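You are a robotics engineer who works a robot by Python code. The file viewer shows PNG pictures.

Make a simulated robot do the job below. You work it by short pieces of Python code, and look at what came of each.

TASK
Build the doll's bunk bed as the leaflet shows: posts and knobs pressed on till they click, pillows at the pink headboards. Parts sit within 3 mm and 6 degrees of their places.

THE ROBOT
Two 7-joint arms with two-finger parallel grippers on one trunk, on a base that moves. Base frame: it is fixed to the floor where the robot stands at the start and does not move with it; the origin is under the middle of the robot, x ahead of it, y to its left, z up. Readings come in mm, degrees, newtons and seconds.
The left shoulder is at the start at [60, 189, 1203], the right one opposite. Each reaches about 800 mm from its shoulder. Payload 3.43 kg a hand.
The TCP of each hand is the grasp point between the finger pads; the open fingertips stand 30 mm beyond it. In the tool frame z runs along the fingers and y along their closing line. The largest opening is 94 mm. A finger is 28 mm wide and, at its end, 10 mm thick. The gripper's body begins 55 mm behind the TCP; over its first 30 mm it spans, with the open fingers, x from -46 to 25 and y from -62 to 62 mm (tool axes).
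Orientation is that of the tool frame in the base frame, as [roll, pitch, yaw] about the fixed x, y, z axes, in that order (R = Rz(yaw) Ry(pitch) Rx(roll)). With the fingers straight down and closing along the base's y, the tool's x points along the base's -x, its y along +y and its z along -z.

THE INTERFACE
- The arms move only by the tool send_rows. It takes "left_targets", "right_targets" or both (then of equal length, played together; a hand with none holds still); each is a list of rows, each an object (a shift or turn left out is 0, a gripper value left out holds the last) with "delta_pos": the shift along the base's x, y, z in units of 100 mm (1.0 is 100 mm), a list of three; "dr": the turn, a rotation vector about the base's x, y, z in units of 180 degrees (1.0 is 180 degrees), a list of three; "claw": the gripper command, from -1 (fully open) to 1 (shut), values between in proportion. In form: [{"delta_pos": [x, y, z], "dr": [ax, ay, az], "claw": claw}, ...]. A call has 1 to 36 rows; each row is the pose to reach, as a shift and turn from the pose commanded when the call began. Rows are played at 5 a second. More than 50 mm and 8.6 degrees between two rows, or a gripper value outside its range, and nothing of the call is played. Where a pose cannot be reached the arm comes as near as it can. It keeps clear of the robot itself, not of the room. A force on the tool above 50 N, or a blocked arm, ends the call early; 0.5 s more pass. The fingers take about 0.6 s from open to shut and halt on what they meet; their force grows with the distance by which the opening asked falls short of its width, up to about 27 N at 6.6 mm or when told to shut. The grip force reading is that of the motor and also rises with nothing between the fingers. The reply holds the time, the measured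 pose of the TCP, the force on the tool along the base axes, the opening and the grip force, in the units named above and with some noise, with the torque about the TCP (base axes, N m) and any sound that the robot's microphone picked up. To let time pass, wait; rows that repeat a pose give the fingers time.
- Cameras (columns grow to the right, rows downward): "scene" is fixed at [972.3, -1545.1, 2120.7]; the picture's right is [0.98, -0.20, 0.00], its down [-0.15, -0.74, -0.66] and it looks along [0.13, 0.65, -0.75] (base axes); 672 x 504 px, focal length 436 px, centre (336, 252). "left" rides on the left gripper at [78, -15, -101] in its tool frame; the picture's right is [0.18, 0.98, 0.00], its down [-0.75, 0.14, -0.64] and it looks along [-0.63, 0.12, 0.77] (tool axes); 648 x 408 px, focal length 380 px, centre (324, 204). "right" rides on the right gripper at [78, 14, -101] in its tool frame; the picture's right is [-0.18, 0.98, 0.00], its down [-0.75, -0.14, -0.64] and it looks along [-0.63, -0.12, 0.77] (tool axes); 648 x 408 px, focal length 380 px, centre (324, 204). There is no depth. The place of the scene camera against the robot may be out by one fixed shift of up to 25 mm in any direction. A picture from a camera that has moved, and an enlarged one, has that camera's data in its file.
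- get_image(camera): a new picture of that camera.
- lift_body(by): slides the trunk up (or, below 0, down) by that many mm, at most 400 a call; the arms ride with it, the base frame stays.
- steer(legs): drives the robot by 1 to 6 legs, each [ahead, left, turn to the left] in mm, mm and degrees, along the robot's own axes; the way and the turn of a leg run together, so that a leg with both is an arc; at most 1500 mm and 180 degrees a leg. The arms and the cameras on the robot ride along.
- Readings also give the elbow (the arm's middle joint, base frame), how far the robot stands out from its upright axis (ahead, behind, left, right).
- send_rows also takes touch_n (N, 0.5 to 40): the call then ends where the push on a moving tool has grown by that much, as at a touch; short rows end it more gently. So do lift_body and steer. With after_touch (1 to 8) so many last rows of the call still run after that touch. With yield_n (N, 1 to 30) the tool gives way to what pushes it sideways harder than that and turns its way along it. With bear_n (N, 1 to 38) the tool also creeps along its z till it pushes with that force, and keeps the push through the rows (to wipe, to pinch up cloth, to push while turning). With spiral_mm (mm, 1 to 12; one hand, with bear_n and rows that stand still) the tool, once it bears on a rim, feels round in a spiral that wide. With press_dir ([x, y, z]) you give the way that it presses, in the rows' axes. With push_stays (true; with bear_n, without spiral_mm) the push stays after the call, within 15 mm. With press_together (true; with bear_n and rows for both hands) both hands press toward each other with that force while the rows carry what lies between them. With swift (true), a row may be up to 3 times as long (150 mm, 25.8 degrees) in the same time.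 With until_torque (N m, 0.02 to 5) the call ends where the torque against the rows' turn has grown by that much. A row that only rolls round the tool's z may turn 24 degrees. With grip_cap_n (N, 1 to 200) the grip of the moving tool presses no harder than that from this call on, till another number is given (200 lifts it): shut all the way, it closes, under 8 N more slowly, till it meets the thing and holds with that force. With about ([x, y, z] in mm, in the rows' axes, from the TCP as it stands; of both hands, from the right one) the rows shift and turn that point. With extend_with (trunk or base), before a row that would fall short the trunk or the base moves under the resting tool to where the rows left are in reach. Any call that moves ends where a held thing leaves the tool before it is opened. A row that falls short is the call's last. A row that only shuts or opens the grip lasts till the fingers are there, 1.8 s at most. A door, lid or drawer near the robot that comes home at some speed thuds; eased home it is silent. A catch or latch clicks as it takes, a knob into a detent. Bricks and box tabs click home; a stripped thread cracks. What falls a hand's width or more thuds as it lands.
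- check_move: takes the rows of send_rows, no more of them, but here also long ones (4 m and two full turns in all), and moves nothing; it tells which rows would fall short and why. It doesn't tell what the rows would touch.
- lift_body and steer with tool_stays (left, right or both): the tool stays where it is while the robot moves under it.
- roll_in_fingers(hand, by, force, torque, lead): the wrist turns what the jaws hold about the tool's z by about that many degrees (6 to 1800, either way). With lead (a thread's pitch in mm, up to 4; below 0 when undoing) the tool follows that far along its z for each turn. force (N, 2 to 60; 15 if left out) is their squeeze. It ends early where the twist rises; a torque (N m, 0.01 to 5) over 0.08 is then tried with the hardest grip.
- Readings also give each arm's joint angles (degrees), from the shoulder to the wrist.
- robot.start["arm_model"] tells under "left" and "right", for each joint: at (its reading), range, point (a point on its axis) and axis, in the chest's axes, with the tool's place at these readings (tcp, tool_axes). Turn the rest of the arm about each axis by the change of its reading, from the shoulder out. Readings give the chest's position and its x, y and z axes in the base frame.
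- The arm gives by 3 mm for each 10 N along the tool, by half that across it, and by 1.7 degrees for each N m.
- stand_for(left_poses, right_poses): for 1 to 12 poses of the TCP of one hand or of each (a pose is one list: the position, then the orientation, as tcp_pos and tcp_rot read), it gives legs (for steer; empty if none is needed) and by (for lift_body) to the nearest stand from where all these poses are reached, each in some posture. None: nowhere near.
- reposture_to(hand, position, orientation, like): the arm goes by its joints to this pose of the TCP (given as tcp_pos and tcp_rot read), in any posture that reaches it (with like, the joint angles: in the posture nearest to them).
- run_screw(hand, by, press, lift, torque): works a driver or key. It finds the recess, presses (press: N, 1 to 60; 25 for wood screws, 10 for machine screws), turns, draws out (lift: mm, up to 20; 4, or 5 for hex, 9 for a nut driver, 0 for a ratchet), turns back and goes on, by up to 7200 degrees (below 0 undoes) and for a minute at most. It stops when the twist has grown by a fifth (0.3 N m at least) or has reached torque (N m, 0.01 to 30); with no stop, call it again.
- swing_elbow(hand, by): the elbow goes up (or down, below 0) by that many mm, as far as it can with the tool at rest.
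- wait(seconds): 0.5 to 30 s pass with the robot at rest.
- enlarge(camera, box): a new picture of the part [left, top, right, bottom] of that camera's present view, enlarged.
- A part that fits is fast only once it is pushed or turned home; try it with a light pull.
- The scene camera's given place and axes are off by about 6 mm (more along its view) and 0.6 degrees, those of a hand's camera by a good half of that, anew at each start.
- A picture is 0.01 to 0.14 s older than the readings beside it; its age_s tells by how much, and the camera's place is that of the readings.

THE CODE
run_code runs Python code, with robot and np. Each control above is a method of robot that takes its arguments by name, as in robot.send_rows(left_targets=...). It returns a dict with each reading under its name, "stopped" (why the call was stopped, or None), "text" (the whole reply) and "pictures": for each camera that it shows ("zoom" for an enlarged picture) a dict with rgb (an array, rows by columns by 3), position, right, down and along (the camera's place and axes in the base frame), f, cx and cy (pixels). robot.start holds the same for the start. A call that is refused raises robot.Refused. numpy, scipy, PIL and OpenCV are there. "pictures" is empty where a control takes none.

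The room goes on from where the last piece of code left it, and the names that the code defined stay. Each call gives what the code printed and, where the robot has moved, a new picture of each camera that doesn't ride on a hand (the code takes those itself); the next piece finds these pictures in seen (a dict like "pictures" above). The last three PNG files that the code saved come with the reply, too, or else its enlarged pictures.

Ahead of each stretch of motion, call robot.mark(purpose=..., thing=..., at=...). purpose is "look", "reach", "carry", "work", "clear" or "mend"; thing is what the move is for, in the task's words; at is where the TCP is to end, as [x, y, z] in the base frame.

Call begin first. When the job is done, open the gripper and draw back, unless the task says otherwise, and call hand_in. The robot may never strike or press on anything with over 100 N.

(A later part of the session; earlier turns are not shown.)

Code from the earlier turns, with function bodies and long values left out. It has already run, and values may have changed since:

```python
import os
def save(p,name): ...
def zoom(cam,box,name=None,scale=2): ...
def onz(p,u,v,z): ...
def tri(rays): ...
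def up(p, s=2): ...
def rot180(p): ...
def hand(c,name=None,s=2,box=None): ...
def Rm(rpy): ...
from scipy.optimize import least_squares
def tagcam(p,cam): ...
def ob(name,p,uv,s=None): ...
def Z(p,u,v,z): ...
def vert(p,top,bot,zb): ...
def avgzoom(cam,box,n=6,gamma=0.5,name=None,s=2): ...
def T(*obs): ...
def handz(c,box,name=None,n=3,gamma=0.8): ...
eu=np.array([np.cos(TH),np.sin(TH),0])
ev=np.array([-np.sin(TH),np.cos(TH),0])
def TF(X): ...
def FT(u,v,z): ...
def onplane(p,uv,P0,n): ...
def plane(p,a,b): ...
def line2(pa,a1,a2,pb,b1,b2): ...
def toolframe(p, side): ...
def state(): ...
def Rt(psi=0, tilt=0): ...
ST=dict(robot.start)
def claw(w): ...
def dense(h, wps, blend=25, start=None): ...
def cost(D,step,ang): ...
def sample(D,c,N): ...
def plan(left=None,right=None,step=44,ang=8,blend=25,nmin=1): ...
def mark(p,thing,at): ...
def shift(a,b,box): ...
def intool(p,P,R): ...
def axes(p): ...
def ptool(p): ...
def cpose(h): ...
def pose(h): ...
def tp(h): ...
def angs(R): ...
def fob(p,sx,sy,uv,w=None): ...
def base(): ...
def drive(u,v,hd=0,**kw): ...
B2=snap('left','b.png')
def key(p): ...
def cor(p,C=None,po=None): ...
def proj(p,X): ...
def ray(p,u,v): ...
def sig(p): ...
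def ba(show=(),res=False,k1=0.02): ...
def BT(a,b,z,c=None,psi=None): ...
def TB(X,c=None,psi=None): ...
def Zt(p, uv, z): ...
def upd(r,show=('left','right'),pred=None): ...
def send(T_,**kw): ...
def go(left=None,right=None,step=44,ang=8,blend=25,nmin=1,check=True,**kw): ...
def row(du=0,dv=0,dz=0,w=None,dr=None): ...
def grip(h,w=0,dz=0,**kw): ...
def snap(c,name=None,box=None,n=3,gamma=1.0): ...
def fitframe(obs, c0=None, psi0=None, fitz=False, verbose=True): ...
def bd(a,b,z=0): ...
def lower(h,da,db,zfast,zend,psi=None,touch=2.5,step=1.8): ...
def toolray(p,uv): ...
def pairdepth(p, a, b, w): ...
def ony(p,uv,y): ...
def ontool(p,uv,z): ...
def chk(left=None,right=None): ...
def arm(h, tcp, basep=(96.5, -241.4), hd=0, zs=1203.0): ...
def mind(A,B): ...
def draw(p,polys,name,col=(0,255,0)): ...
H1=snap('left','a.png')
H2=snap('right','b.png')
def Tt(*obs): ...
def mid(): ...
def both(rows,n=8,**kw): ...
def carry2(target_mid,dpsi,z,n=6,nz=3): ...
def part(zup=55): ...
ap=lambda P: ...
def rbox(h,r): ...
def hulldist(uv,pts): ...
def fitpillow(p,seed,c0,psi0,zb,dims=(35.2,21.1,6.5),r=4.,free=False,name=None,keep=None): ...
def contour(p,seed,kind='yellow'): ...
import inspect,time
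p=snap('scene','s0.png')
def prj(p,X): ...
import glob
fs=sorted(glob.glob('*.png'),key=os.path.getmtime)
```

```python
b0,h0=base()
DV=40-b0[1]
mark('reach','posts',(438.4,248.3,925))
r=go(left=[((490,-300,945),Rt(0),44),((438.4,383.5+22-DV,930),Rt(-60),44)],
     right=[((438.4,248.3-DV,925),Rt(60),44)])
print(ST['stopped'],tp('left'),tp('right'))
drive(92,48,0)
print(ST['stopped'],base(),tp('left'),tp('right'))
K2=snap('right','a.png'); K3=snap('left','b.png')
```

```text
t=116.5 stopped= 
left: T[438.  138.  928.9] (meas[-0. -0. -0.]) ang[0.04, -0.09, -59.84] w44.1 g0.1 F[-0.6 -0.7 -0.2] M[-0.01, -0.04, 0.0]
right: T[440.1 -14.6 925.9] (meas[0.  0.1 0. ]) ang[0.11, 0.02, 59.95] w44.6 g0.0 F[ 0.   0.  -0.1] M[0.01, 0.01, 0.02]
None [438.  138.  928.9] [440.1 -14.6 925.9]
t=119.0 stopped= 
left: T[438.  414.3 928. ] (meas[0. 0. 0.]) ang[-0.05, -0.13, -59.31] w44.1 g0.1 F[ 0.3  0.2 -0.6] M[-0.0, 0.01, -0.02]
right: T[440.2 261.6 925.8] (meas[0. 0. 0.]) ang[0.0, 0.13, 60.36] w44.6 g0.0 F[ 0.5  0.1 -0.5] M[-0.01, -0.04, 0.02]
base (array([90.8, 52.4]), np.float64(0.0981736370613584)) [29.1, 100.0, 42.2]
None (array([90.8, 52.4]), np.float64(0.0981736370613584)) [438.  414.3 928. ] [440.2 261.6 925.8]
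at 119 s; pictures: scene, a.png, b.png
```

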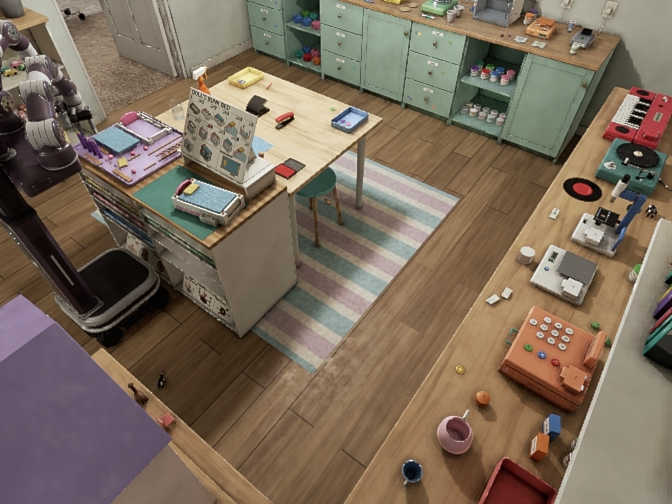

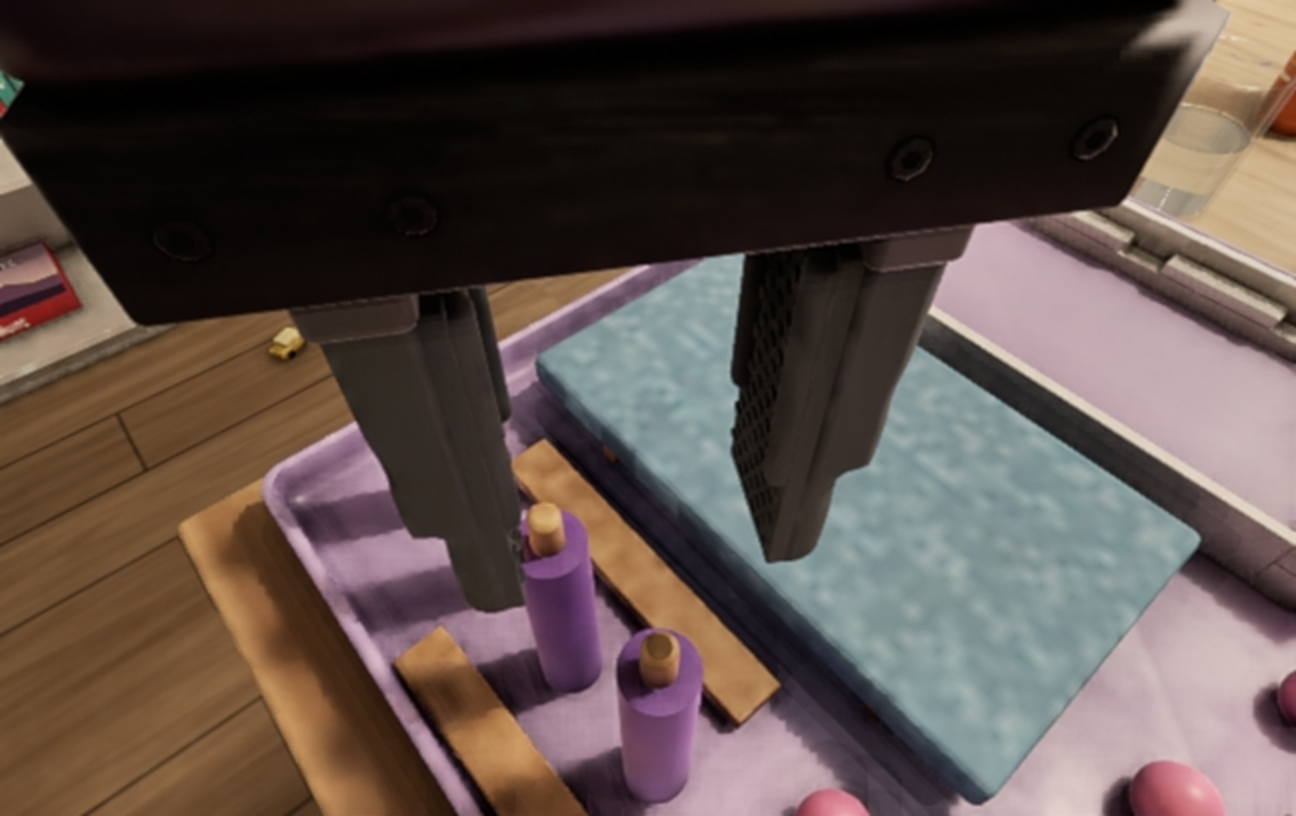

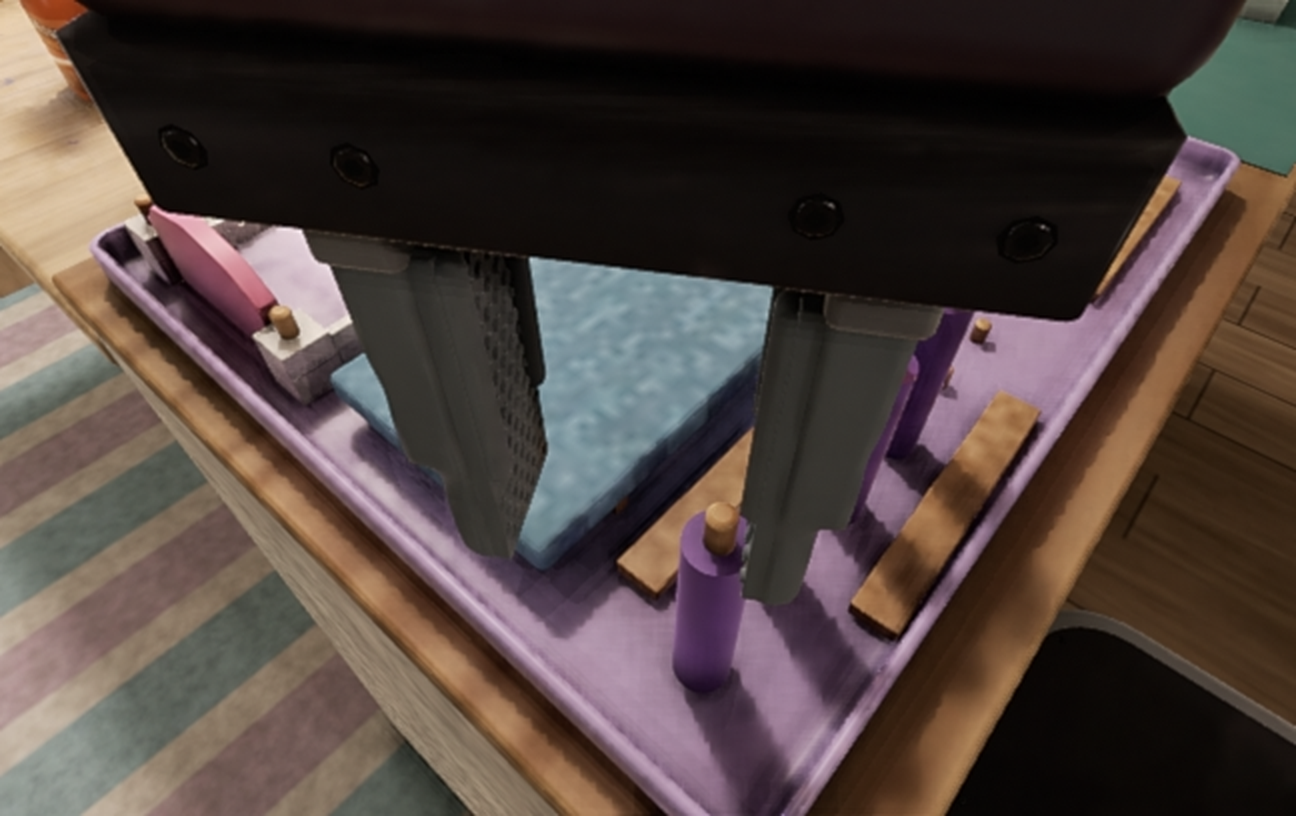

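```python
K2z=snap('right','a.png',box=[230,238,430,408]); K3z=snap('left','b.png',box=[290,235,430,355])
KS=snap('scene','c.png',box=[168,170,252,233])
print(K2z['rgb'].shape,K3z['rgb'].shape)
def P2(p,X):  # table point -> pixel
    q=cor(p) if 'cor' in globals() else p
    return proj(p,FT(*X))
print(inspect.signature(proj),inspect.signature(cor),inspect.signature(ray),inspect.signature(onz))
print(Zt(K2,(659,645),862),Zt(K2,(544,514),862),Zt(K3,(721,512),862))
print(proj(K2,FT(*Zt(K2,(659,645),862))), proj(cor(K2),FT(*Zt(K2,(659,645),862))))
```

```text
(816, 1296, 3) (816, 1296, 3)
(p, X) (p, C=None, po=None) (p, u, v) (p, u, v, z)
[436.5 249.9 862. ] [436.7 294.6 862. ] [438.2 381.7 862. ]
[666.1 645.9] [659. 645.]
at 119 s; pictures: a.png, b.png, c.png
```

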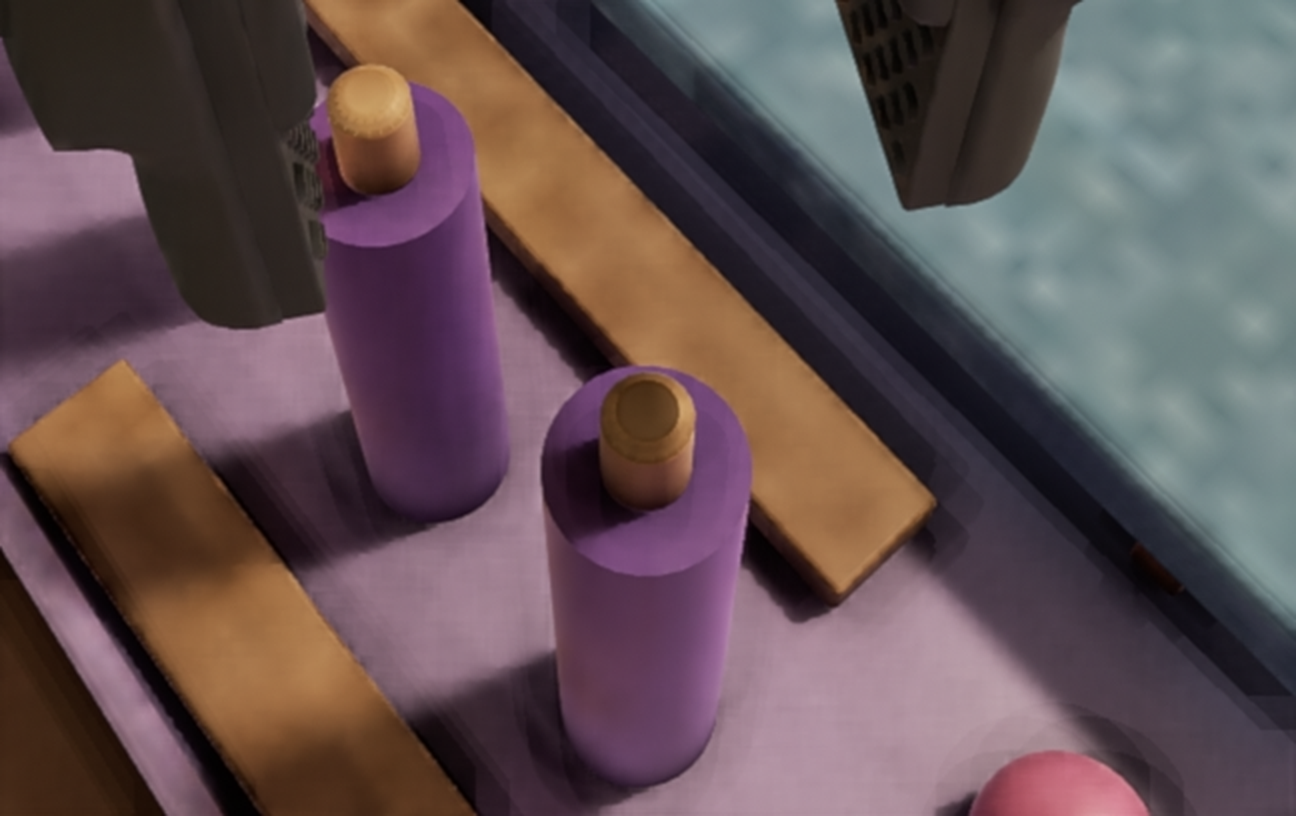

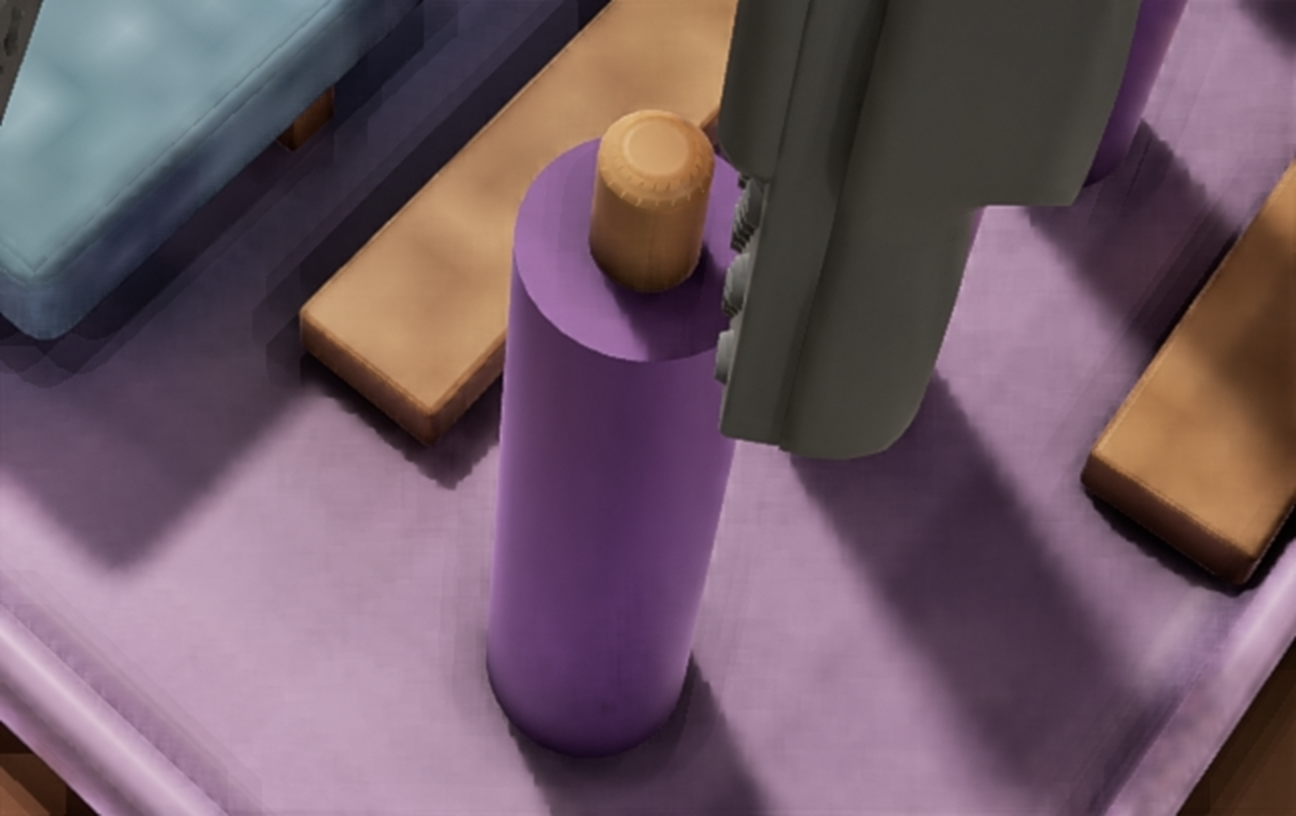

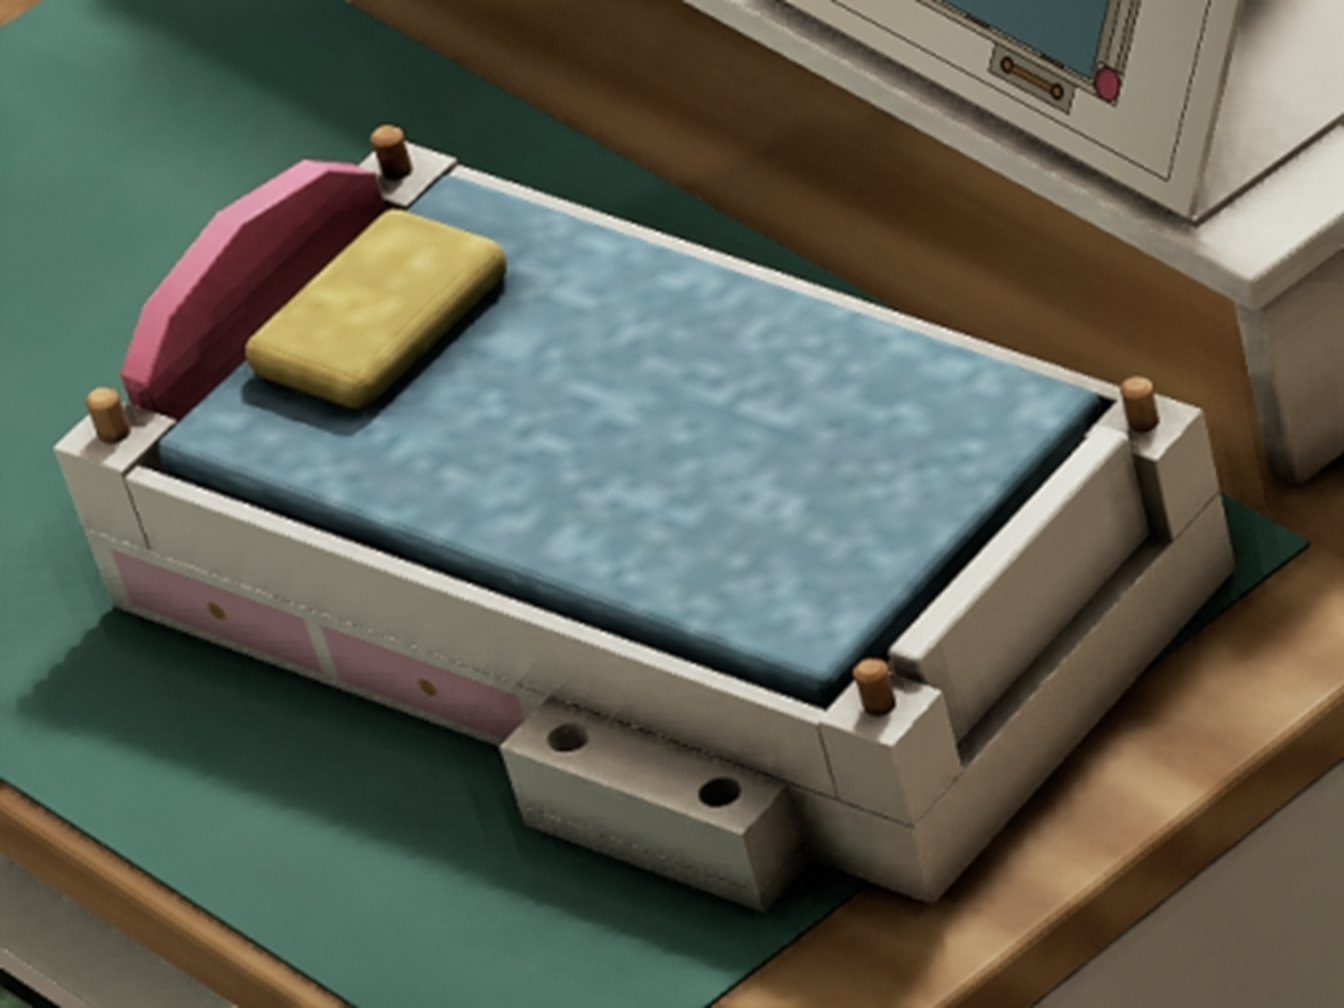

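```python
def PJ(p,X):
    q=cor(p); X=np.atleast_2d(np.array(X,float))
    Xb=X[:,0:1]*eu+X[:,1:2]*ev+X[:,2:3]*np.array([0,0,1.])
    d=Xb-np.array(q['position'])
    zz=d@np.array(q['along'])
    return np.c_[q['cx']+q['f']*(d@np.array(q['right']))/zz,q['cy']+q['f']*(d@np.array(q['down']))/zz]
print(PJ(K2,(436.5,249.9,862)))
def circ(c,r,z,n=72):
    t=np.linspace(0,2*np.pi,n,endpoint=False); return np.c_[c[0]+r*np.cos(t),c[1]+r*np.sin(t),np.full(n,z)]
def cdist(uv,pts):
    uv=np.atleast_2d(uv).astype(float)
    return hulldist(uv,pts)
# right picture: post 1 
top=[(543,460),(751,465),(650,575),(645,366),(570,537),(728,535)]
bot=[(640,786),(561,725),(717,715),(580,765),(697,758)]
pegtop=[(647,406)]
def res(x,p,top,bot,peg):
    c=x[:2]; r=x[2]; zt=x[3]; zp=x[4]
    e=list(cdist(top,PJ(p,circ(c,r,zt))))+list(cdist(bot,PJ(p,circ(c,r,766.3))))
    e+=list((PJ(p,(c[0],c[1],zp))[0]-peg[0]))
    return np.array(e)
s=least_squares(res,[437,249,11,849,862],args=(K2z,top,bot,pegtop)); print(s.x.round(2),s.fun.round(1))
top=[(513,245),(650,361),(545,170),(570,335),(595,140),(700,353)]
bot=[(590,757),(487,665),(510,722),(670,715)]
s=least_squares(res,[437,383,11,849,862],args=(K3z,top,bot,[(655,148)])); print(s.x.round(2),s.fun.round(1))
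c_,psi_=fitframe([(KS,(-62.8,127.7,833.5),(102,397)),(KS,(62.8,127.7,833.5),(386,133)),(KS,(62.8,-127.7,833.5),(1136,384)),(KS,(-62.8,-127.7,833.5),(871,668))])
print(c_,psi_)
x=fitpillow(KS,(380,290),BT(0,85,0,c_,psi_)[:2],psi_,824.5,name='a.png'); print(x)
```

```text
[[658.9 644.9]]
[431.9 244.4   7.3 863.5 879.2] [ -0.6  -0.3  -0.6  -1.5  -2.9  -4.9  -7.4 -10.5 -14.1 -18.1 -22.6 -19.2
 -15.3 -11.8  -8.9  -6.5  -4.7  -3.4  -2.7  -2.6  -3.1  -4.1  -5.8  -8.
 -10.8 -14.2 -18.1 -19.1 -16.4 -14.3 -12.8 -11.9 -11.5 -11.9 -12.8 -14.4
 -14.  -11.2  -9.1  -7.5  -6.6  -6.3  -6.7  -7.7  -9.3 -11.5 -14.4 -12.9
 -10.5  -8.8  -7.7  -7.2  -7.4  -8.2  -9.6 -11.7 -14.4 -16.6 -15.1 -14.2
 -13.9 -14.3 -15.3 -16.9 -19.1 -18.7 -14.5 -10.8  -7.7  -5.   -3.   -1.5
   6.8  10.7  14.4  17.7  20.7  23.3  25.5  27.3  28.7  29.6  30.1  30.2
  29.8  29.   27.7  26.   23.9  21.4  18.5  15.3  11.7   7.8   3.6  -0.9
  -5.6 -10.5 -14.2 -11.3  -8.8  -6.7  -5.   -1.1   3.2   7.3  11.1  14.5
  17.5  20.2  22.4  24.3  25.6  26.5  27.   27.   26.5  25.5  24.1  23.8
  25.3  26.4  26.9  27.   26.6  25.8  24.5  22.7  20.5  17.9  15.   11.6
   7.9   3.9  -0.4  -4.7  -6.9  -9.4 -12.3 -15.5 -11.7  -6.7  -2.    2.5
   2.    0.1]
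[436.1 390.    5.2 855.6 873.9] [-26.7 -25.1 -23.9 -21.  -16.6 -12.5  -8.8  -5.4  -2.4   0.1   2.2   3.8
   5.    5.6   5.8   5.4   4.6   3.2   1.4  -0.9  -3.6  -6.8  -8.3  -8.4
  -9.  -10.1 -11.7 -13.6 -16.  -18.9 -22.1 -25.6 -29.6 -33.8 -33.3 -27.9
 -22.7 -17.7 -13.   -8.7  -4.7  -1.1   2.1   4.9   7.2   9.   10.4  11.3
  11.6  11.5  10.9   9.8   8.3   6.3   3.8   0.9  -2.4  -6.1 -10.1 -14.4
 -19.1 -24.  -29.1 -34.4 -39.8 -45.3 -46.  -41.8 -38.  -34.5 -31.5 -28.9
  -4.7  -8.7  -7.4  -4.1  -1.1   1.7   4.2   6.3   8.1   9.6  10.7  11.4
  11.7  11.7  13.   15.5  17.7  19.6  21.1  22.3  23.   23.4  23.4  23.
  22.2  21.1  19.5  17.6  15.4  12.8  10.    6.8   3.4  -0.2  -4.   -8.
 -12.2 -16.4 -19.3 -21.9 -24.7 -26.9 -22.5 -18.2 -13.9  -9.7  -5.7  -1.8
   1.8   5.3   8.5  11.4  14.   16.4  18.4  20.1  21.4  22.3  22.9  23.2
  23.   22.5  21.6  20.4  18.8  16.8  14.6  12.    9.2   6.    2.7  -0.9
 -38.6  -4.8]
frame [ 521.  -469.7] 11.55 dz 0.0 res [[0.1, -0.1], [0.0, 0.2], [-0.1, 0.1], [-0.0, -0.1]]
[ 521.  -469.7] 11.550426197216868
pillow [505.9, -386.08, 11.95] median res 0.81
[ 505.9 -386.1   12. ]
at 119 s; pictures: a.png
```

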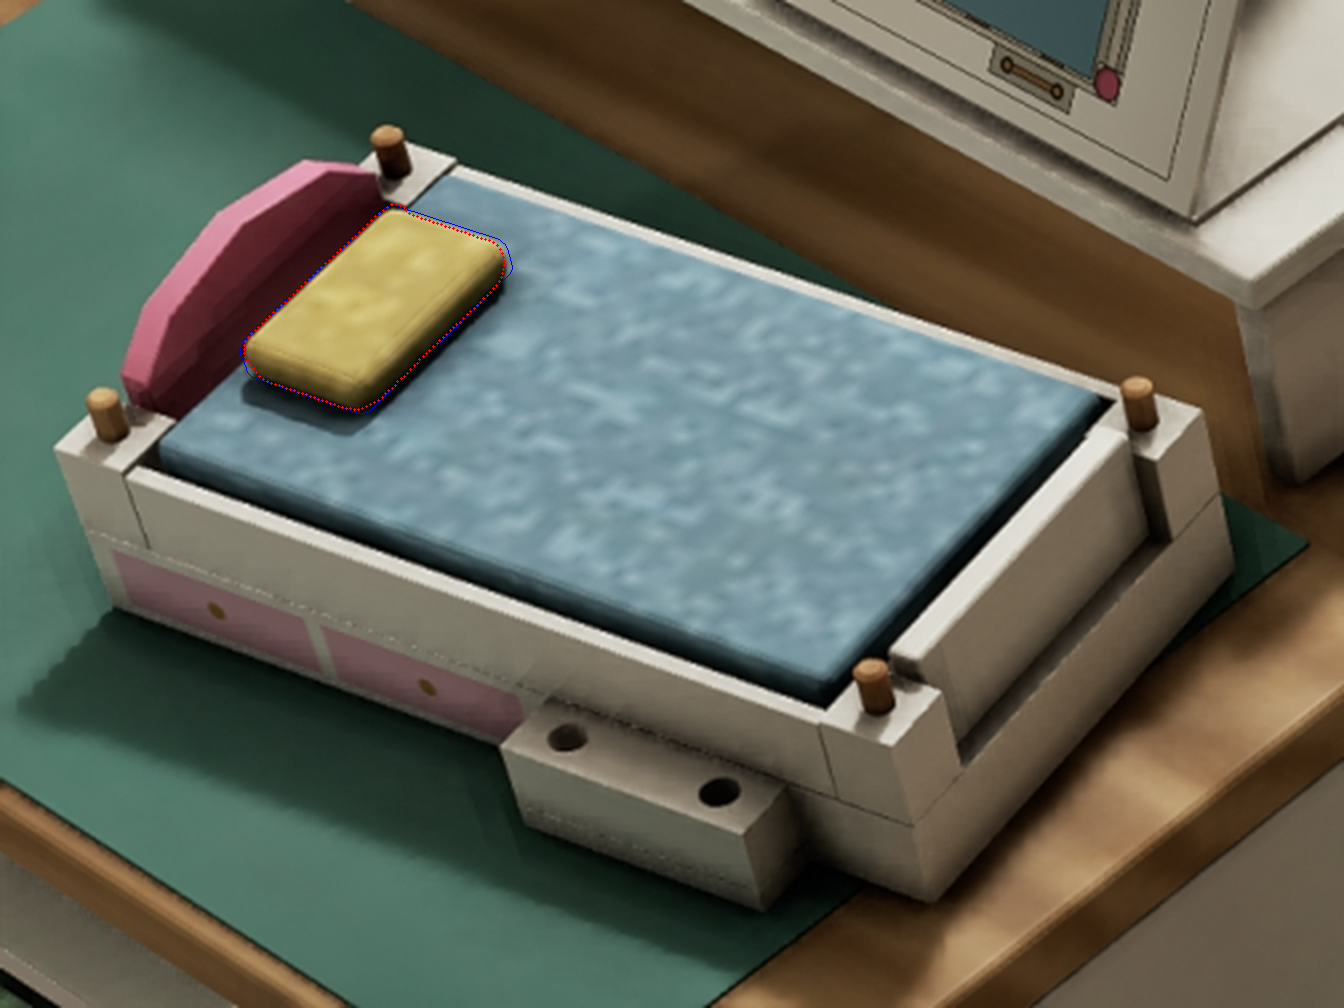

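```python
def cdist(uv,pts): return hulldist(pts,np.atleast_2d(uv).astype(float))
top=[(543,460),(751,465),(650,575),(645,366),(570,537),(728,535)]
bot=[(640,786),(561,725),(717,715),(580,765),(697,758)]
s=least_squares(res,[437,249,11,849,862],args=(K2z,top,bot,[(647,406)])); print(s.x.round(2),s.fun.round(1))
top=[(513,245),(650,361),(545,170),(570,335),(595,140),(700,353)]
bot=[(590,757),(487,665),(510,722),(670,715)]
s=least_squares(res,[437,383,11,849,862],args=(K3z,top,bot,[(655,148)])); print(s.x.round(2),s.fun.round(1))
# peg radius
print(np.linalg.norm(Zt(K2z,(601,420),859)-Zt(K2z,(696,420),859)), np.linalg.norm(Zt(K2z,(617,406),862)-Zt(K2z,(678,406),862)))
```

```text
[435.6 248.6  10.3 850.9 865.5] [-2.   0.2  1.2 -0.4 -2.8 -0.3 -2.1  2.8  2.   4.  -1.   0.6  0. ]
[436.5 383.3  10.3 850.8 864.9] [ 1.6 -0.  -0.7 -1.1 -0.1  0.2 -0.2 -2.3 -0.2  2.5  3.   0.4]
8.999200191515598 5.704044136075356
at 119 s; pictures: none, as the robot has not moved
```

```python
mark('reach','post',(435.8,248.8,832))
go(right=[((435.3,248.0,895),Rt(60),38),((435.3,248.0,832),Rt(60),38)],step=30,blend=10)
K4=snap('right','a.png')
```

```text
t=120.3 stopped= 
right: T[434.2 246.6 832.2] (meas[-0.5 -0.6  0.1]) ang[-0.03, -0.06, 59.77] w37.4 g0.0 F[-0.3 -0.2  0.4] M[0.01, -0.01, -0.02]
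at 120 s; pictures: scene, a.png
```

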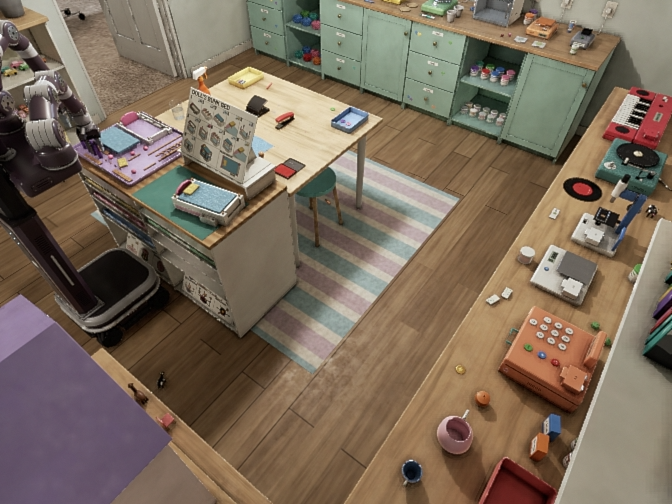

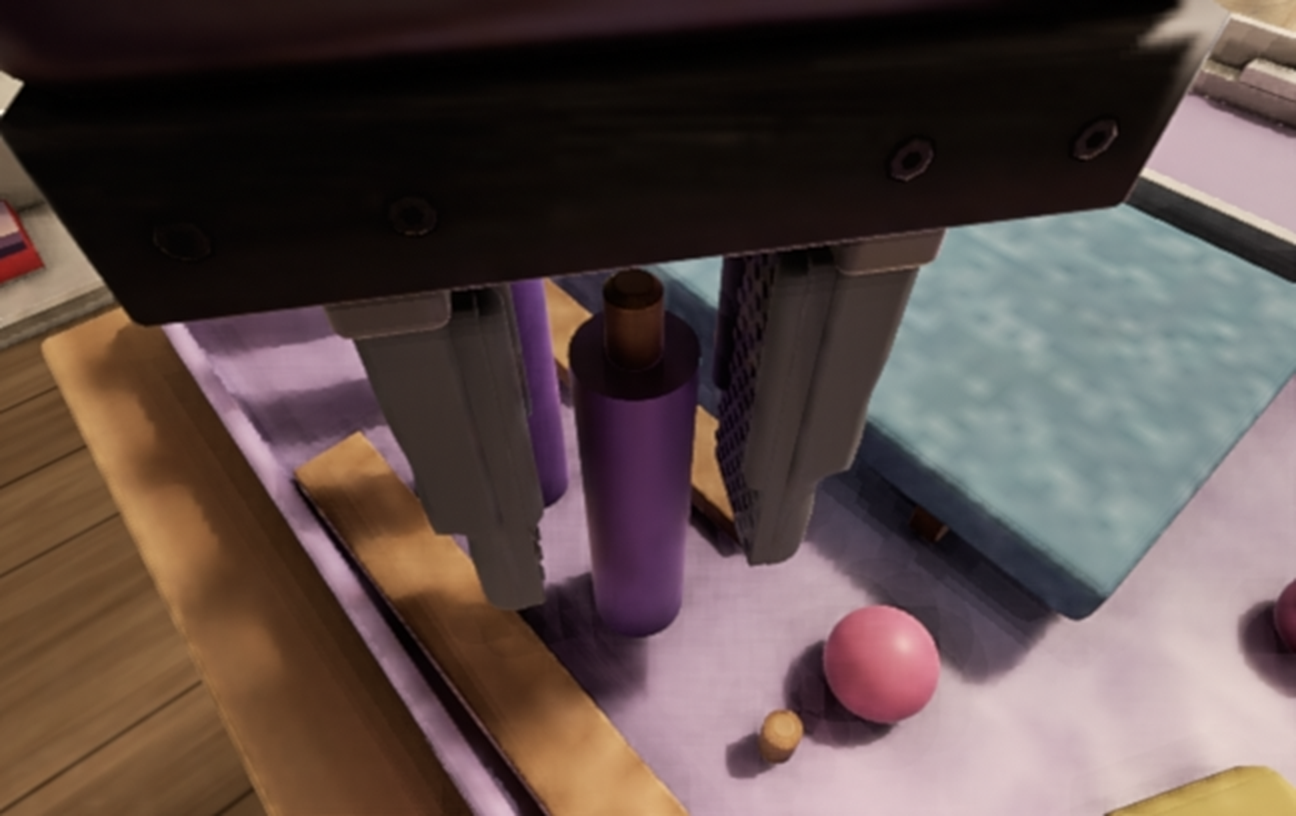

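```python
print(ontool(K4,(633,287),-33))
send({'right_targets':[row(w=0),row(w=0),row(w=0)]})
mark('carry','post',(434.2,246.6,858))
send({'right_targets':[row(dz=4),row(dz=12),row(dz=26)]})
K5=snap('right','a.png')
print(ST['text'][:600])
```

```text
[  1.6  -0.  -33. ]
t=121.4 stopped= {'left_mean force': [-0.03, 0.05, -0.2], 'right_mean force': [-0.19, 0.04, -0.24]}
right: T[434.4 246.3 832.4] (meas[ 0.2 -0.4  0.2]) ang[-0.07, -0.05, 59.76] w19.6 g27.0 F[ 0.4 -0.2 -0.8] M[0.0, 0.0, -0.01]
t=122.5 stopped= 
right: T[436.8 248.1 858.4] (meas[ 0.1  0.1 -0.1]) ang[-0.08, -0.0, 59.76] w19.6 g27.3 F[0.8 0.  0.4] M[-0.05, 0.02, -0.01]
time_s: 122.5
left_tcp_pos: [45.5, 601.3, 928.5]
left_tcp_rot: [-180.0, 0.1, 162.9]
left_ft_force: [-0.6, -0.2, -0.3]
left_ft_torque: [-0.01, 0.02, 0.02]
left_gripper_width: 44.1
left_gripper_force: 0.0
left_joint angles: [31.1, 24.3, 40.7, 98.3, 0.1, 16.7, -90.7]
left_elbow: [12.3, 494.9, 1386.3]
right_tcp_pos: [156.7, 478.1, 859.8]
right_tcp_rot: [-179.9, 0.0, -77.9]
right_ft_force: [0.6, 0.6, 0.4]
right_ft_torque: [-0.05, -0.02, -0.01]
right_gripper_width: 19.6
right_gripper_force: 27.3
right_joint angles: [-53.5, 60.7, 19.7, 66.1, -0.2, 33.4, -6.1]
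right_elbow: [173.2, 297.2, 1274.0]
right
at 122 s; pictures: scene, a.png
```

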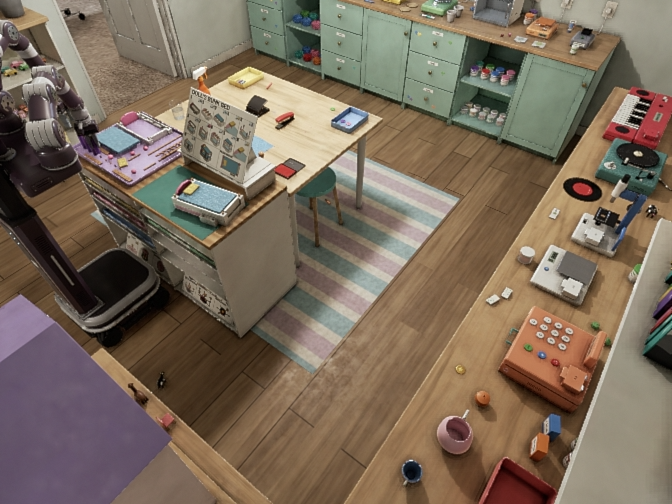

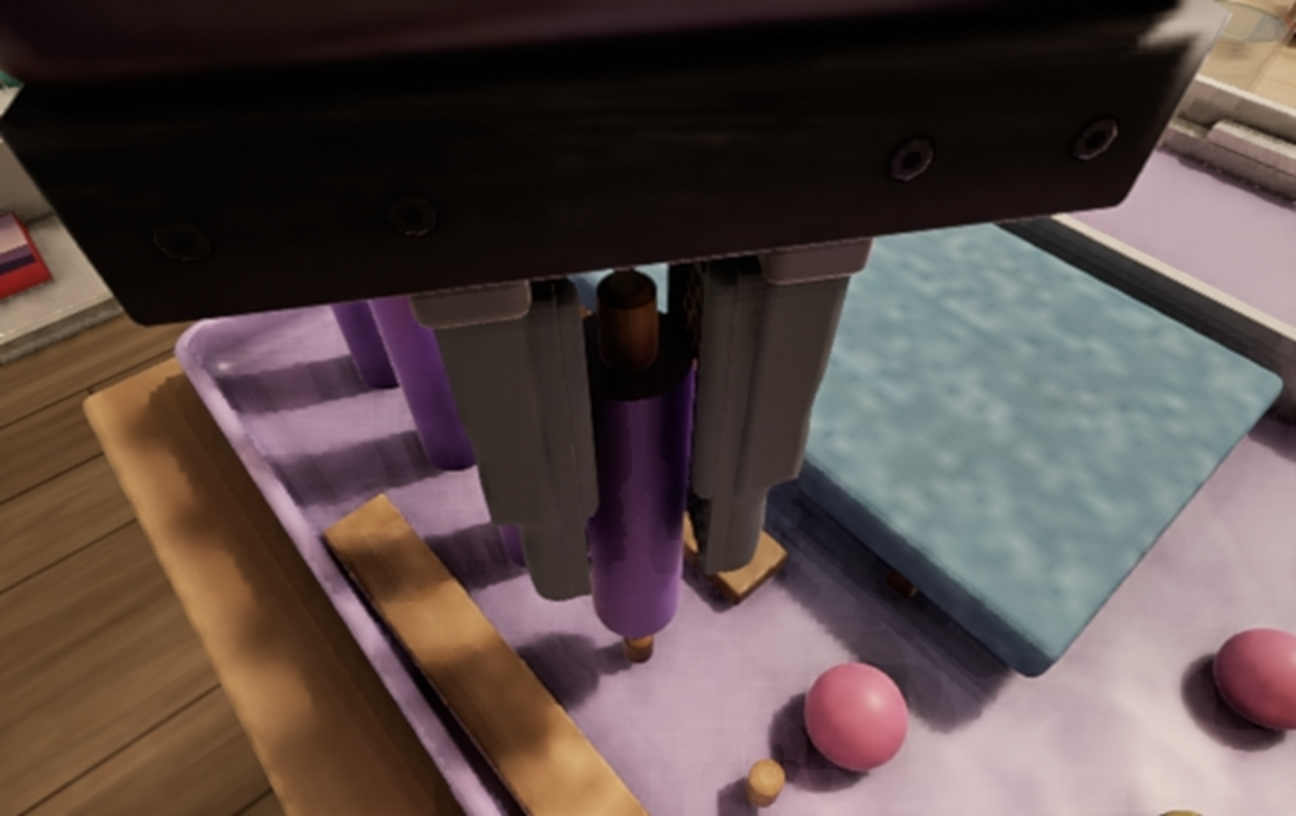

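```python
BC=np.array([520.8,-470.0]); BPSI=11.5
FF=BT(62.8,-127.7,0); FH=BT(62.8,127.7,0); NF=BT(-62.8,-127.7,0); NH=BT(-62.8,127.7,0); print(FF,FH,NF,NH)
DV=-220-base()[0][1]
mark('carry','post',(FF[0],FF[1]-DV,942))
go(right=[((440,200,915),Rt(60),0),((470,60,942),Rt(60),0),((FF[0],FF[1]-DV,942),Rt(60),0)],
   left=[((436.0,383.0,897),Rt(-60),38),((436.0,383.0,832),Rt(-60),38)])
K6=snap('left','a.png')
```

```text
[ 607.8 -582.6    0. ] [ 556.9 -332.3    0. ] [ 484.7 -607.7    0. ] [ 433.8 -357.4    0. ]
t=126.9 stopped= 
left: T[436.3 382.7 831.9] (meas[ 0.2 -0.2 -0.1]) ang[0.2, 0.08, -59.93] w38.0 g0.1 F[ 0.2 -0.3  0.5] M[-0.04, -0.0, 0.03]
right: T[ 606.  -315.3  940.4] (meas[-0.  -0.1 -0. ]) ang[0.14, -0.09, 60.37] w19.6 g26.9 F[ 0.8 -0.5 -0.2] M[-0.0, 0.01, -0.04]
at 127 s; pictures: scene, a.png
```

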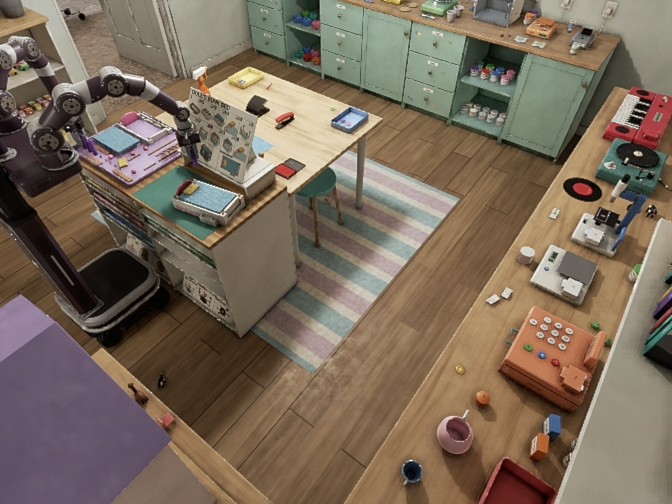

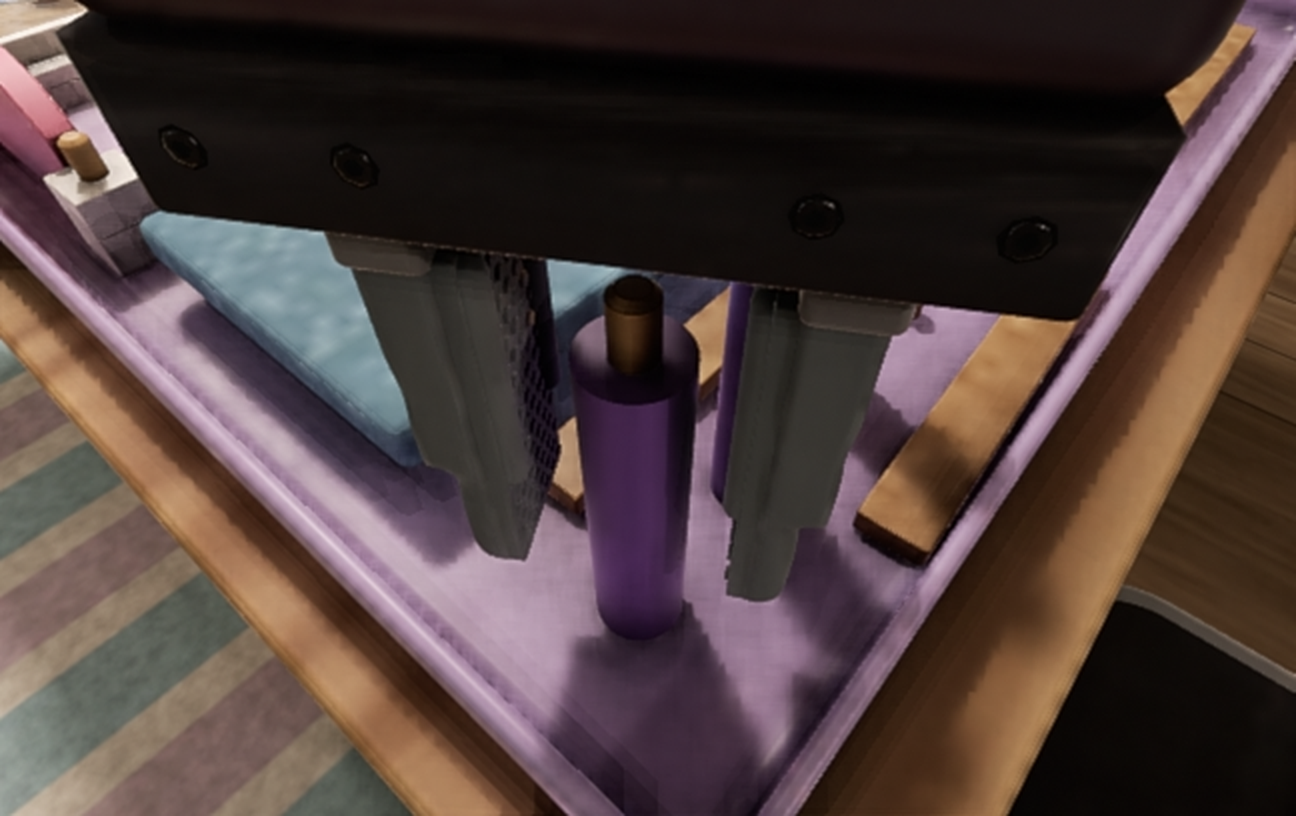

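```python
mark('reach','post',tp('left'))
send({'left_targets':[row(w=0),row(w=0),row(w=0)]})
print(ontool(K6,(633,290),-33))
mark('carry','post',(FH[0],FH[1],942))
t=tp('left')
go(left=[((t[0],t[1],875),Rt(-60),0),((t[0]+15,t[1]-3,945),Rt(-60),0),((FH[0],FH[1]-DV,942),Rt(-60),0)],blend=15)
if not ST['stopped']:
    drive(91,-220,0)
    K7=snap('left','a.png'); K8=snap('right','b.png')
```

```text
t=127.9 stopped= {'left_mean force': [0.0, 0.09, -0.06], 'right_mean force': [0.31, 0.06, -0.3]}
left: T[436.4 383.3 832.3] (meas[0.1 0.6 0.5]) ang[0.11, 0.07, -59.87] w20.1 g27.1 F[-0.2  0.6 -0.1] M[-0.01, 0.01, -0.02]
[  2.1  -0.2 -33. ]
t=131.9 stopped= 
left: T[557.5 -62.8 942. ] (meas[ 0. -0.  0.]) ang[0.15, 0.06, -59.89] w20.1 g27.5 F[-0.5 -0.1  0.9] M[0.0, -0.01, -0.02]
t=134.3 stopped= 
left: T[ 555.2 -335.7  941.6] (meas[0. 0. 0.]) ang[0.11, 0.11, -60.07] w20.1 g26.9 F[ 0.5 -0.8 -0.3] M[0.01, 0.01, 0.01]
right: T[ 603.  -590.9  940.1] (meas[0. 0. 0.]) ang[0.25, -0.21, 60.16] w19.6 g27.5 F[-0.3 -0.8  0.4] M[0.01, 0.03, -0.02]
base (array([  91.3, -224.9]), np.float64(-0.07217381505343382)) [213.7, -106.6, 42.2]
at 134 s; pictures: scene, a.png, b.png
```

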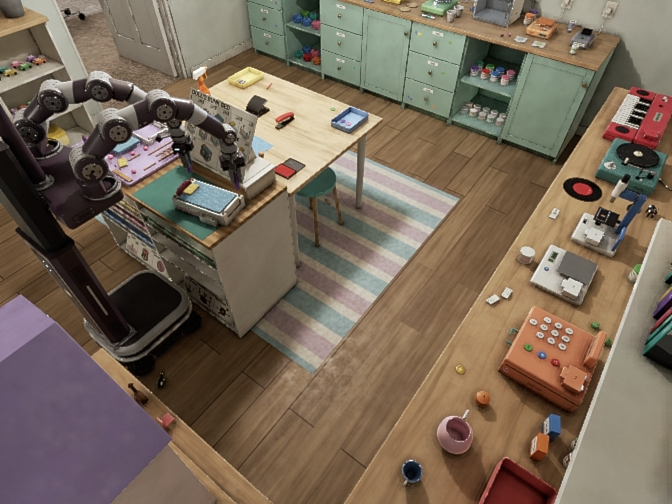

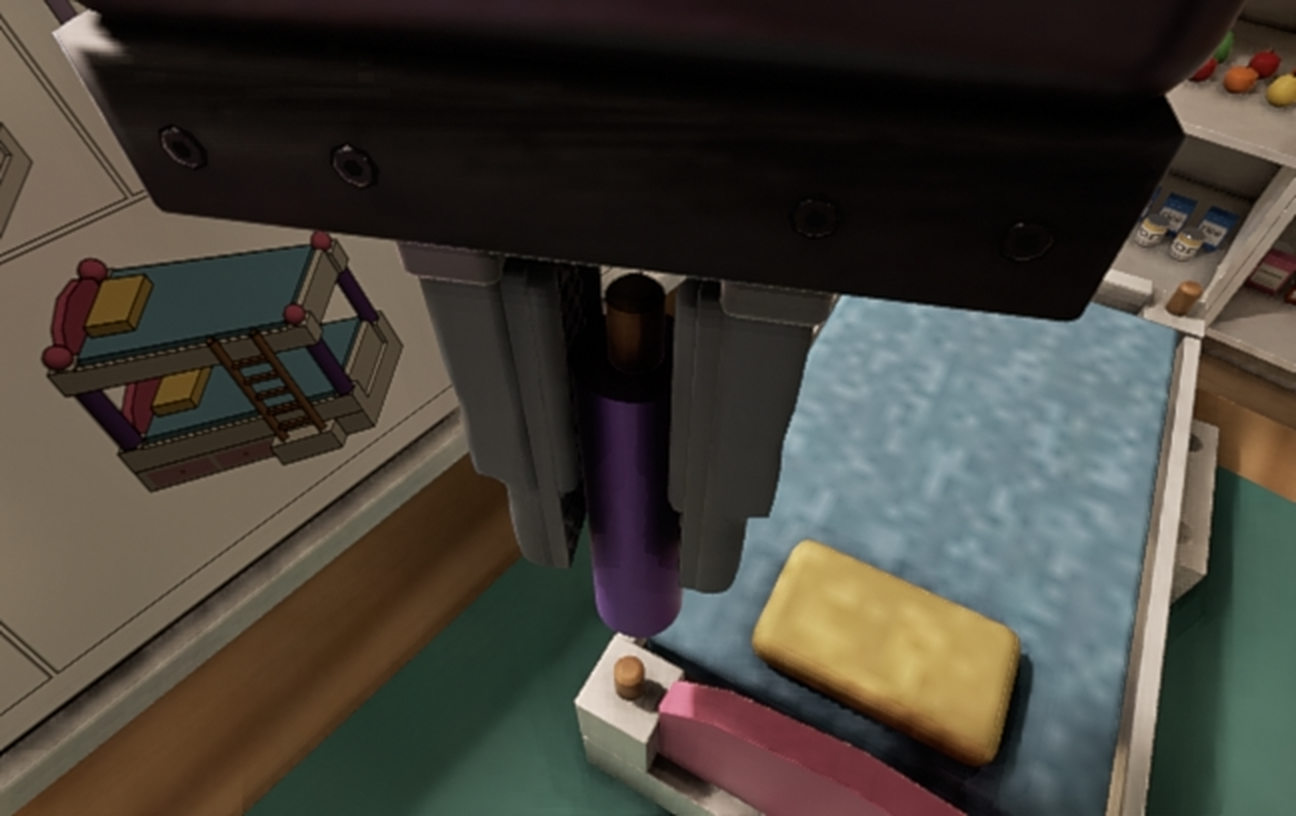

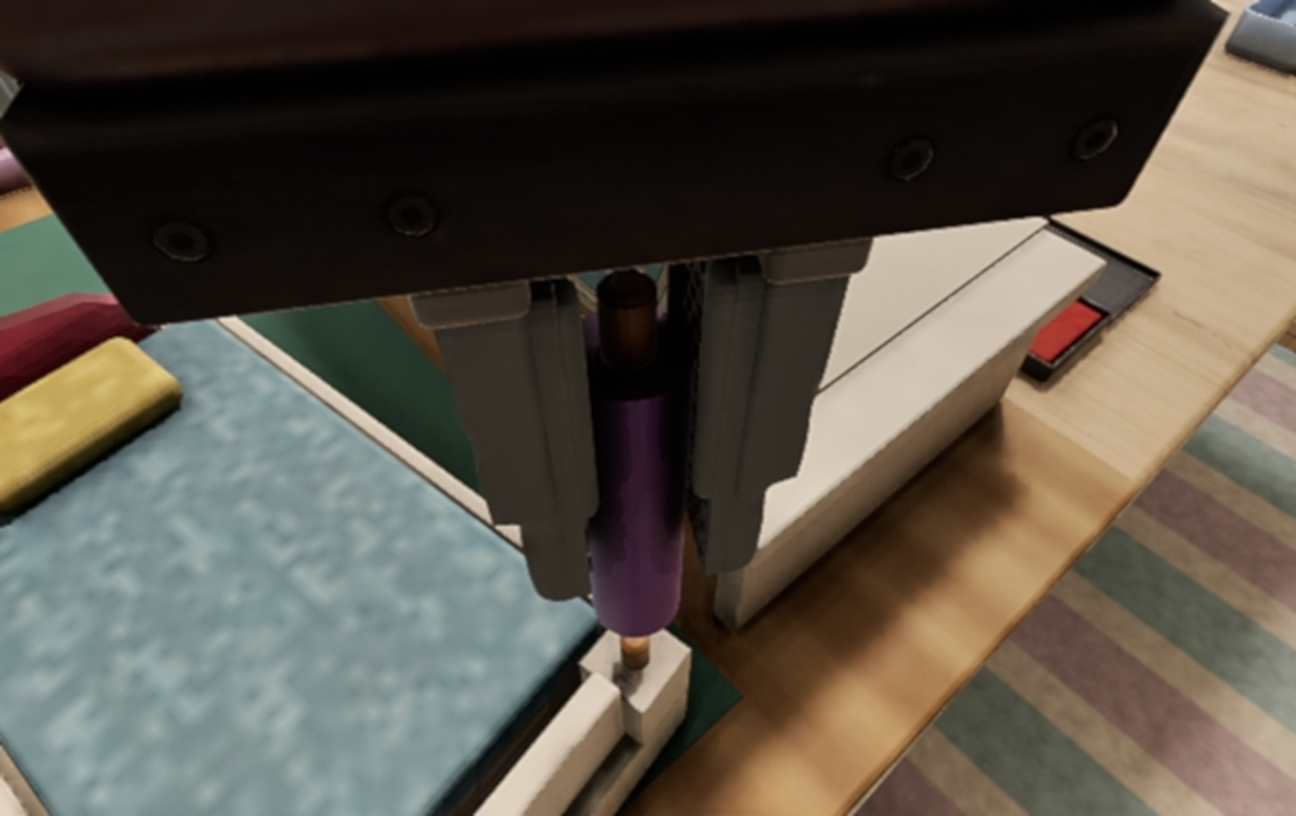

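```python
K7z=snap('left','a.png',box=[245,280,395,385]); K8z=snap('right','b.png',box=[245,275,395,380])
KS2=snap('scene','c.png',box=[168,155,258,222])
```

```text
at 134 s; pictures: a.png, b.png, c.png
```

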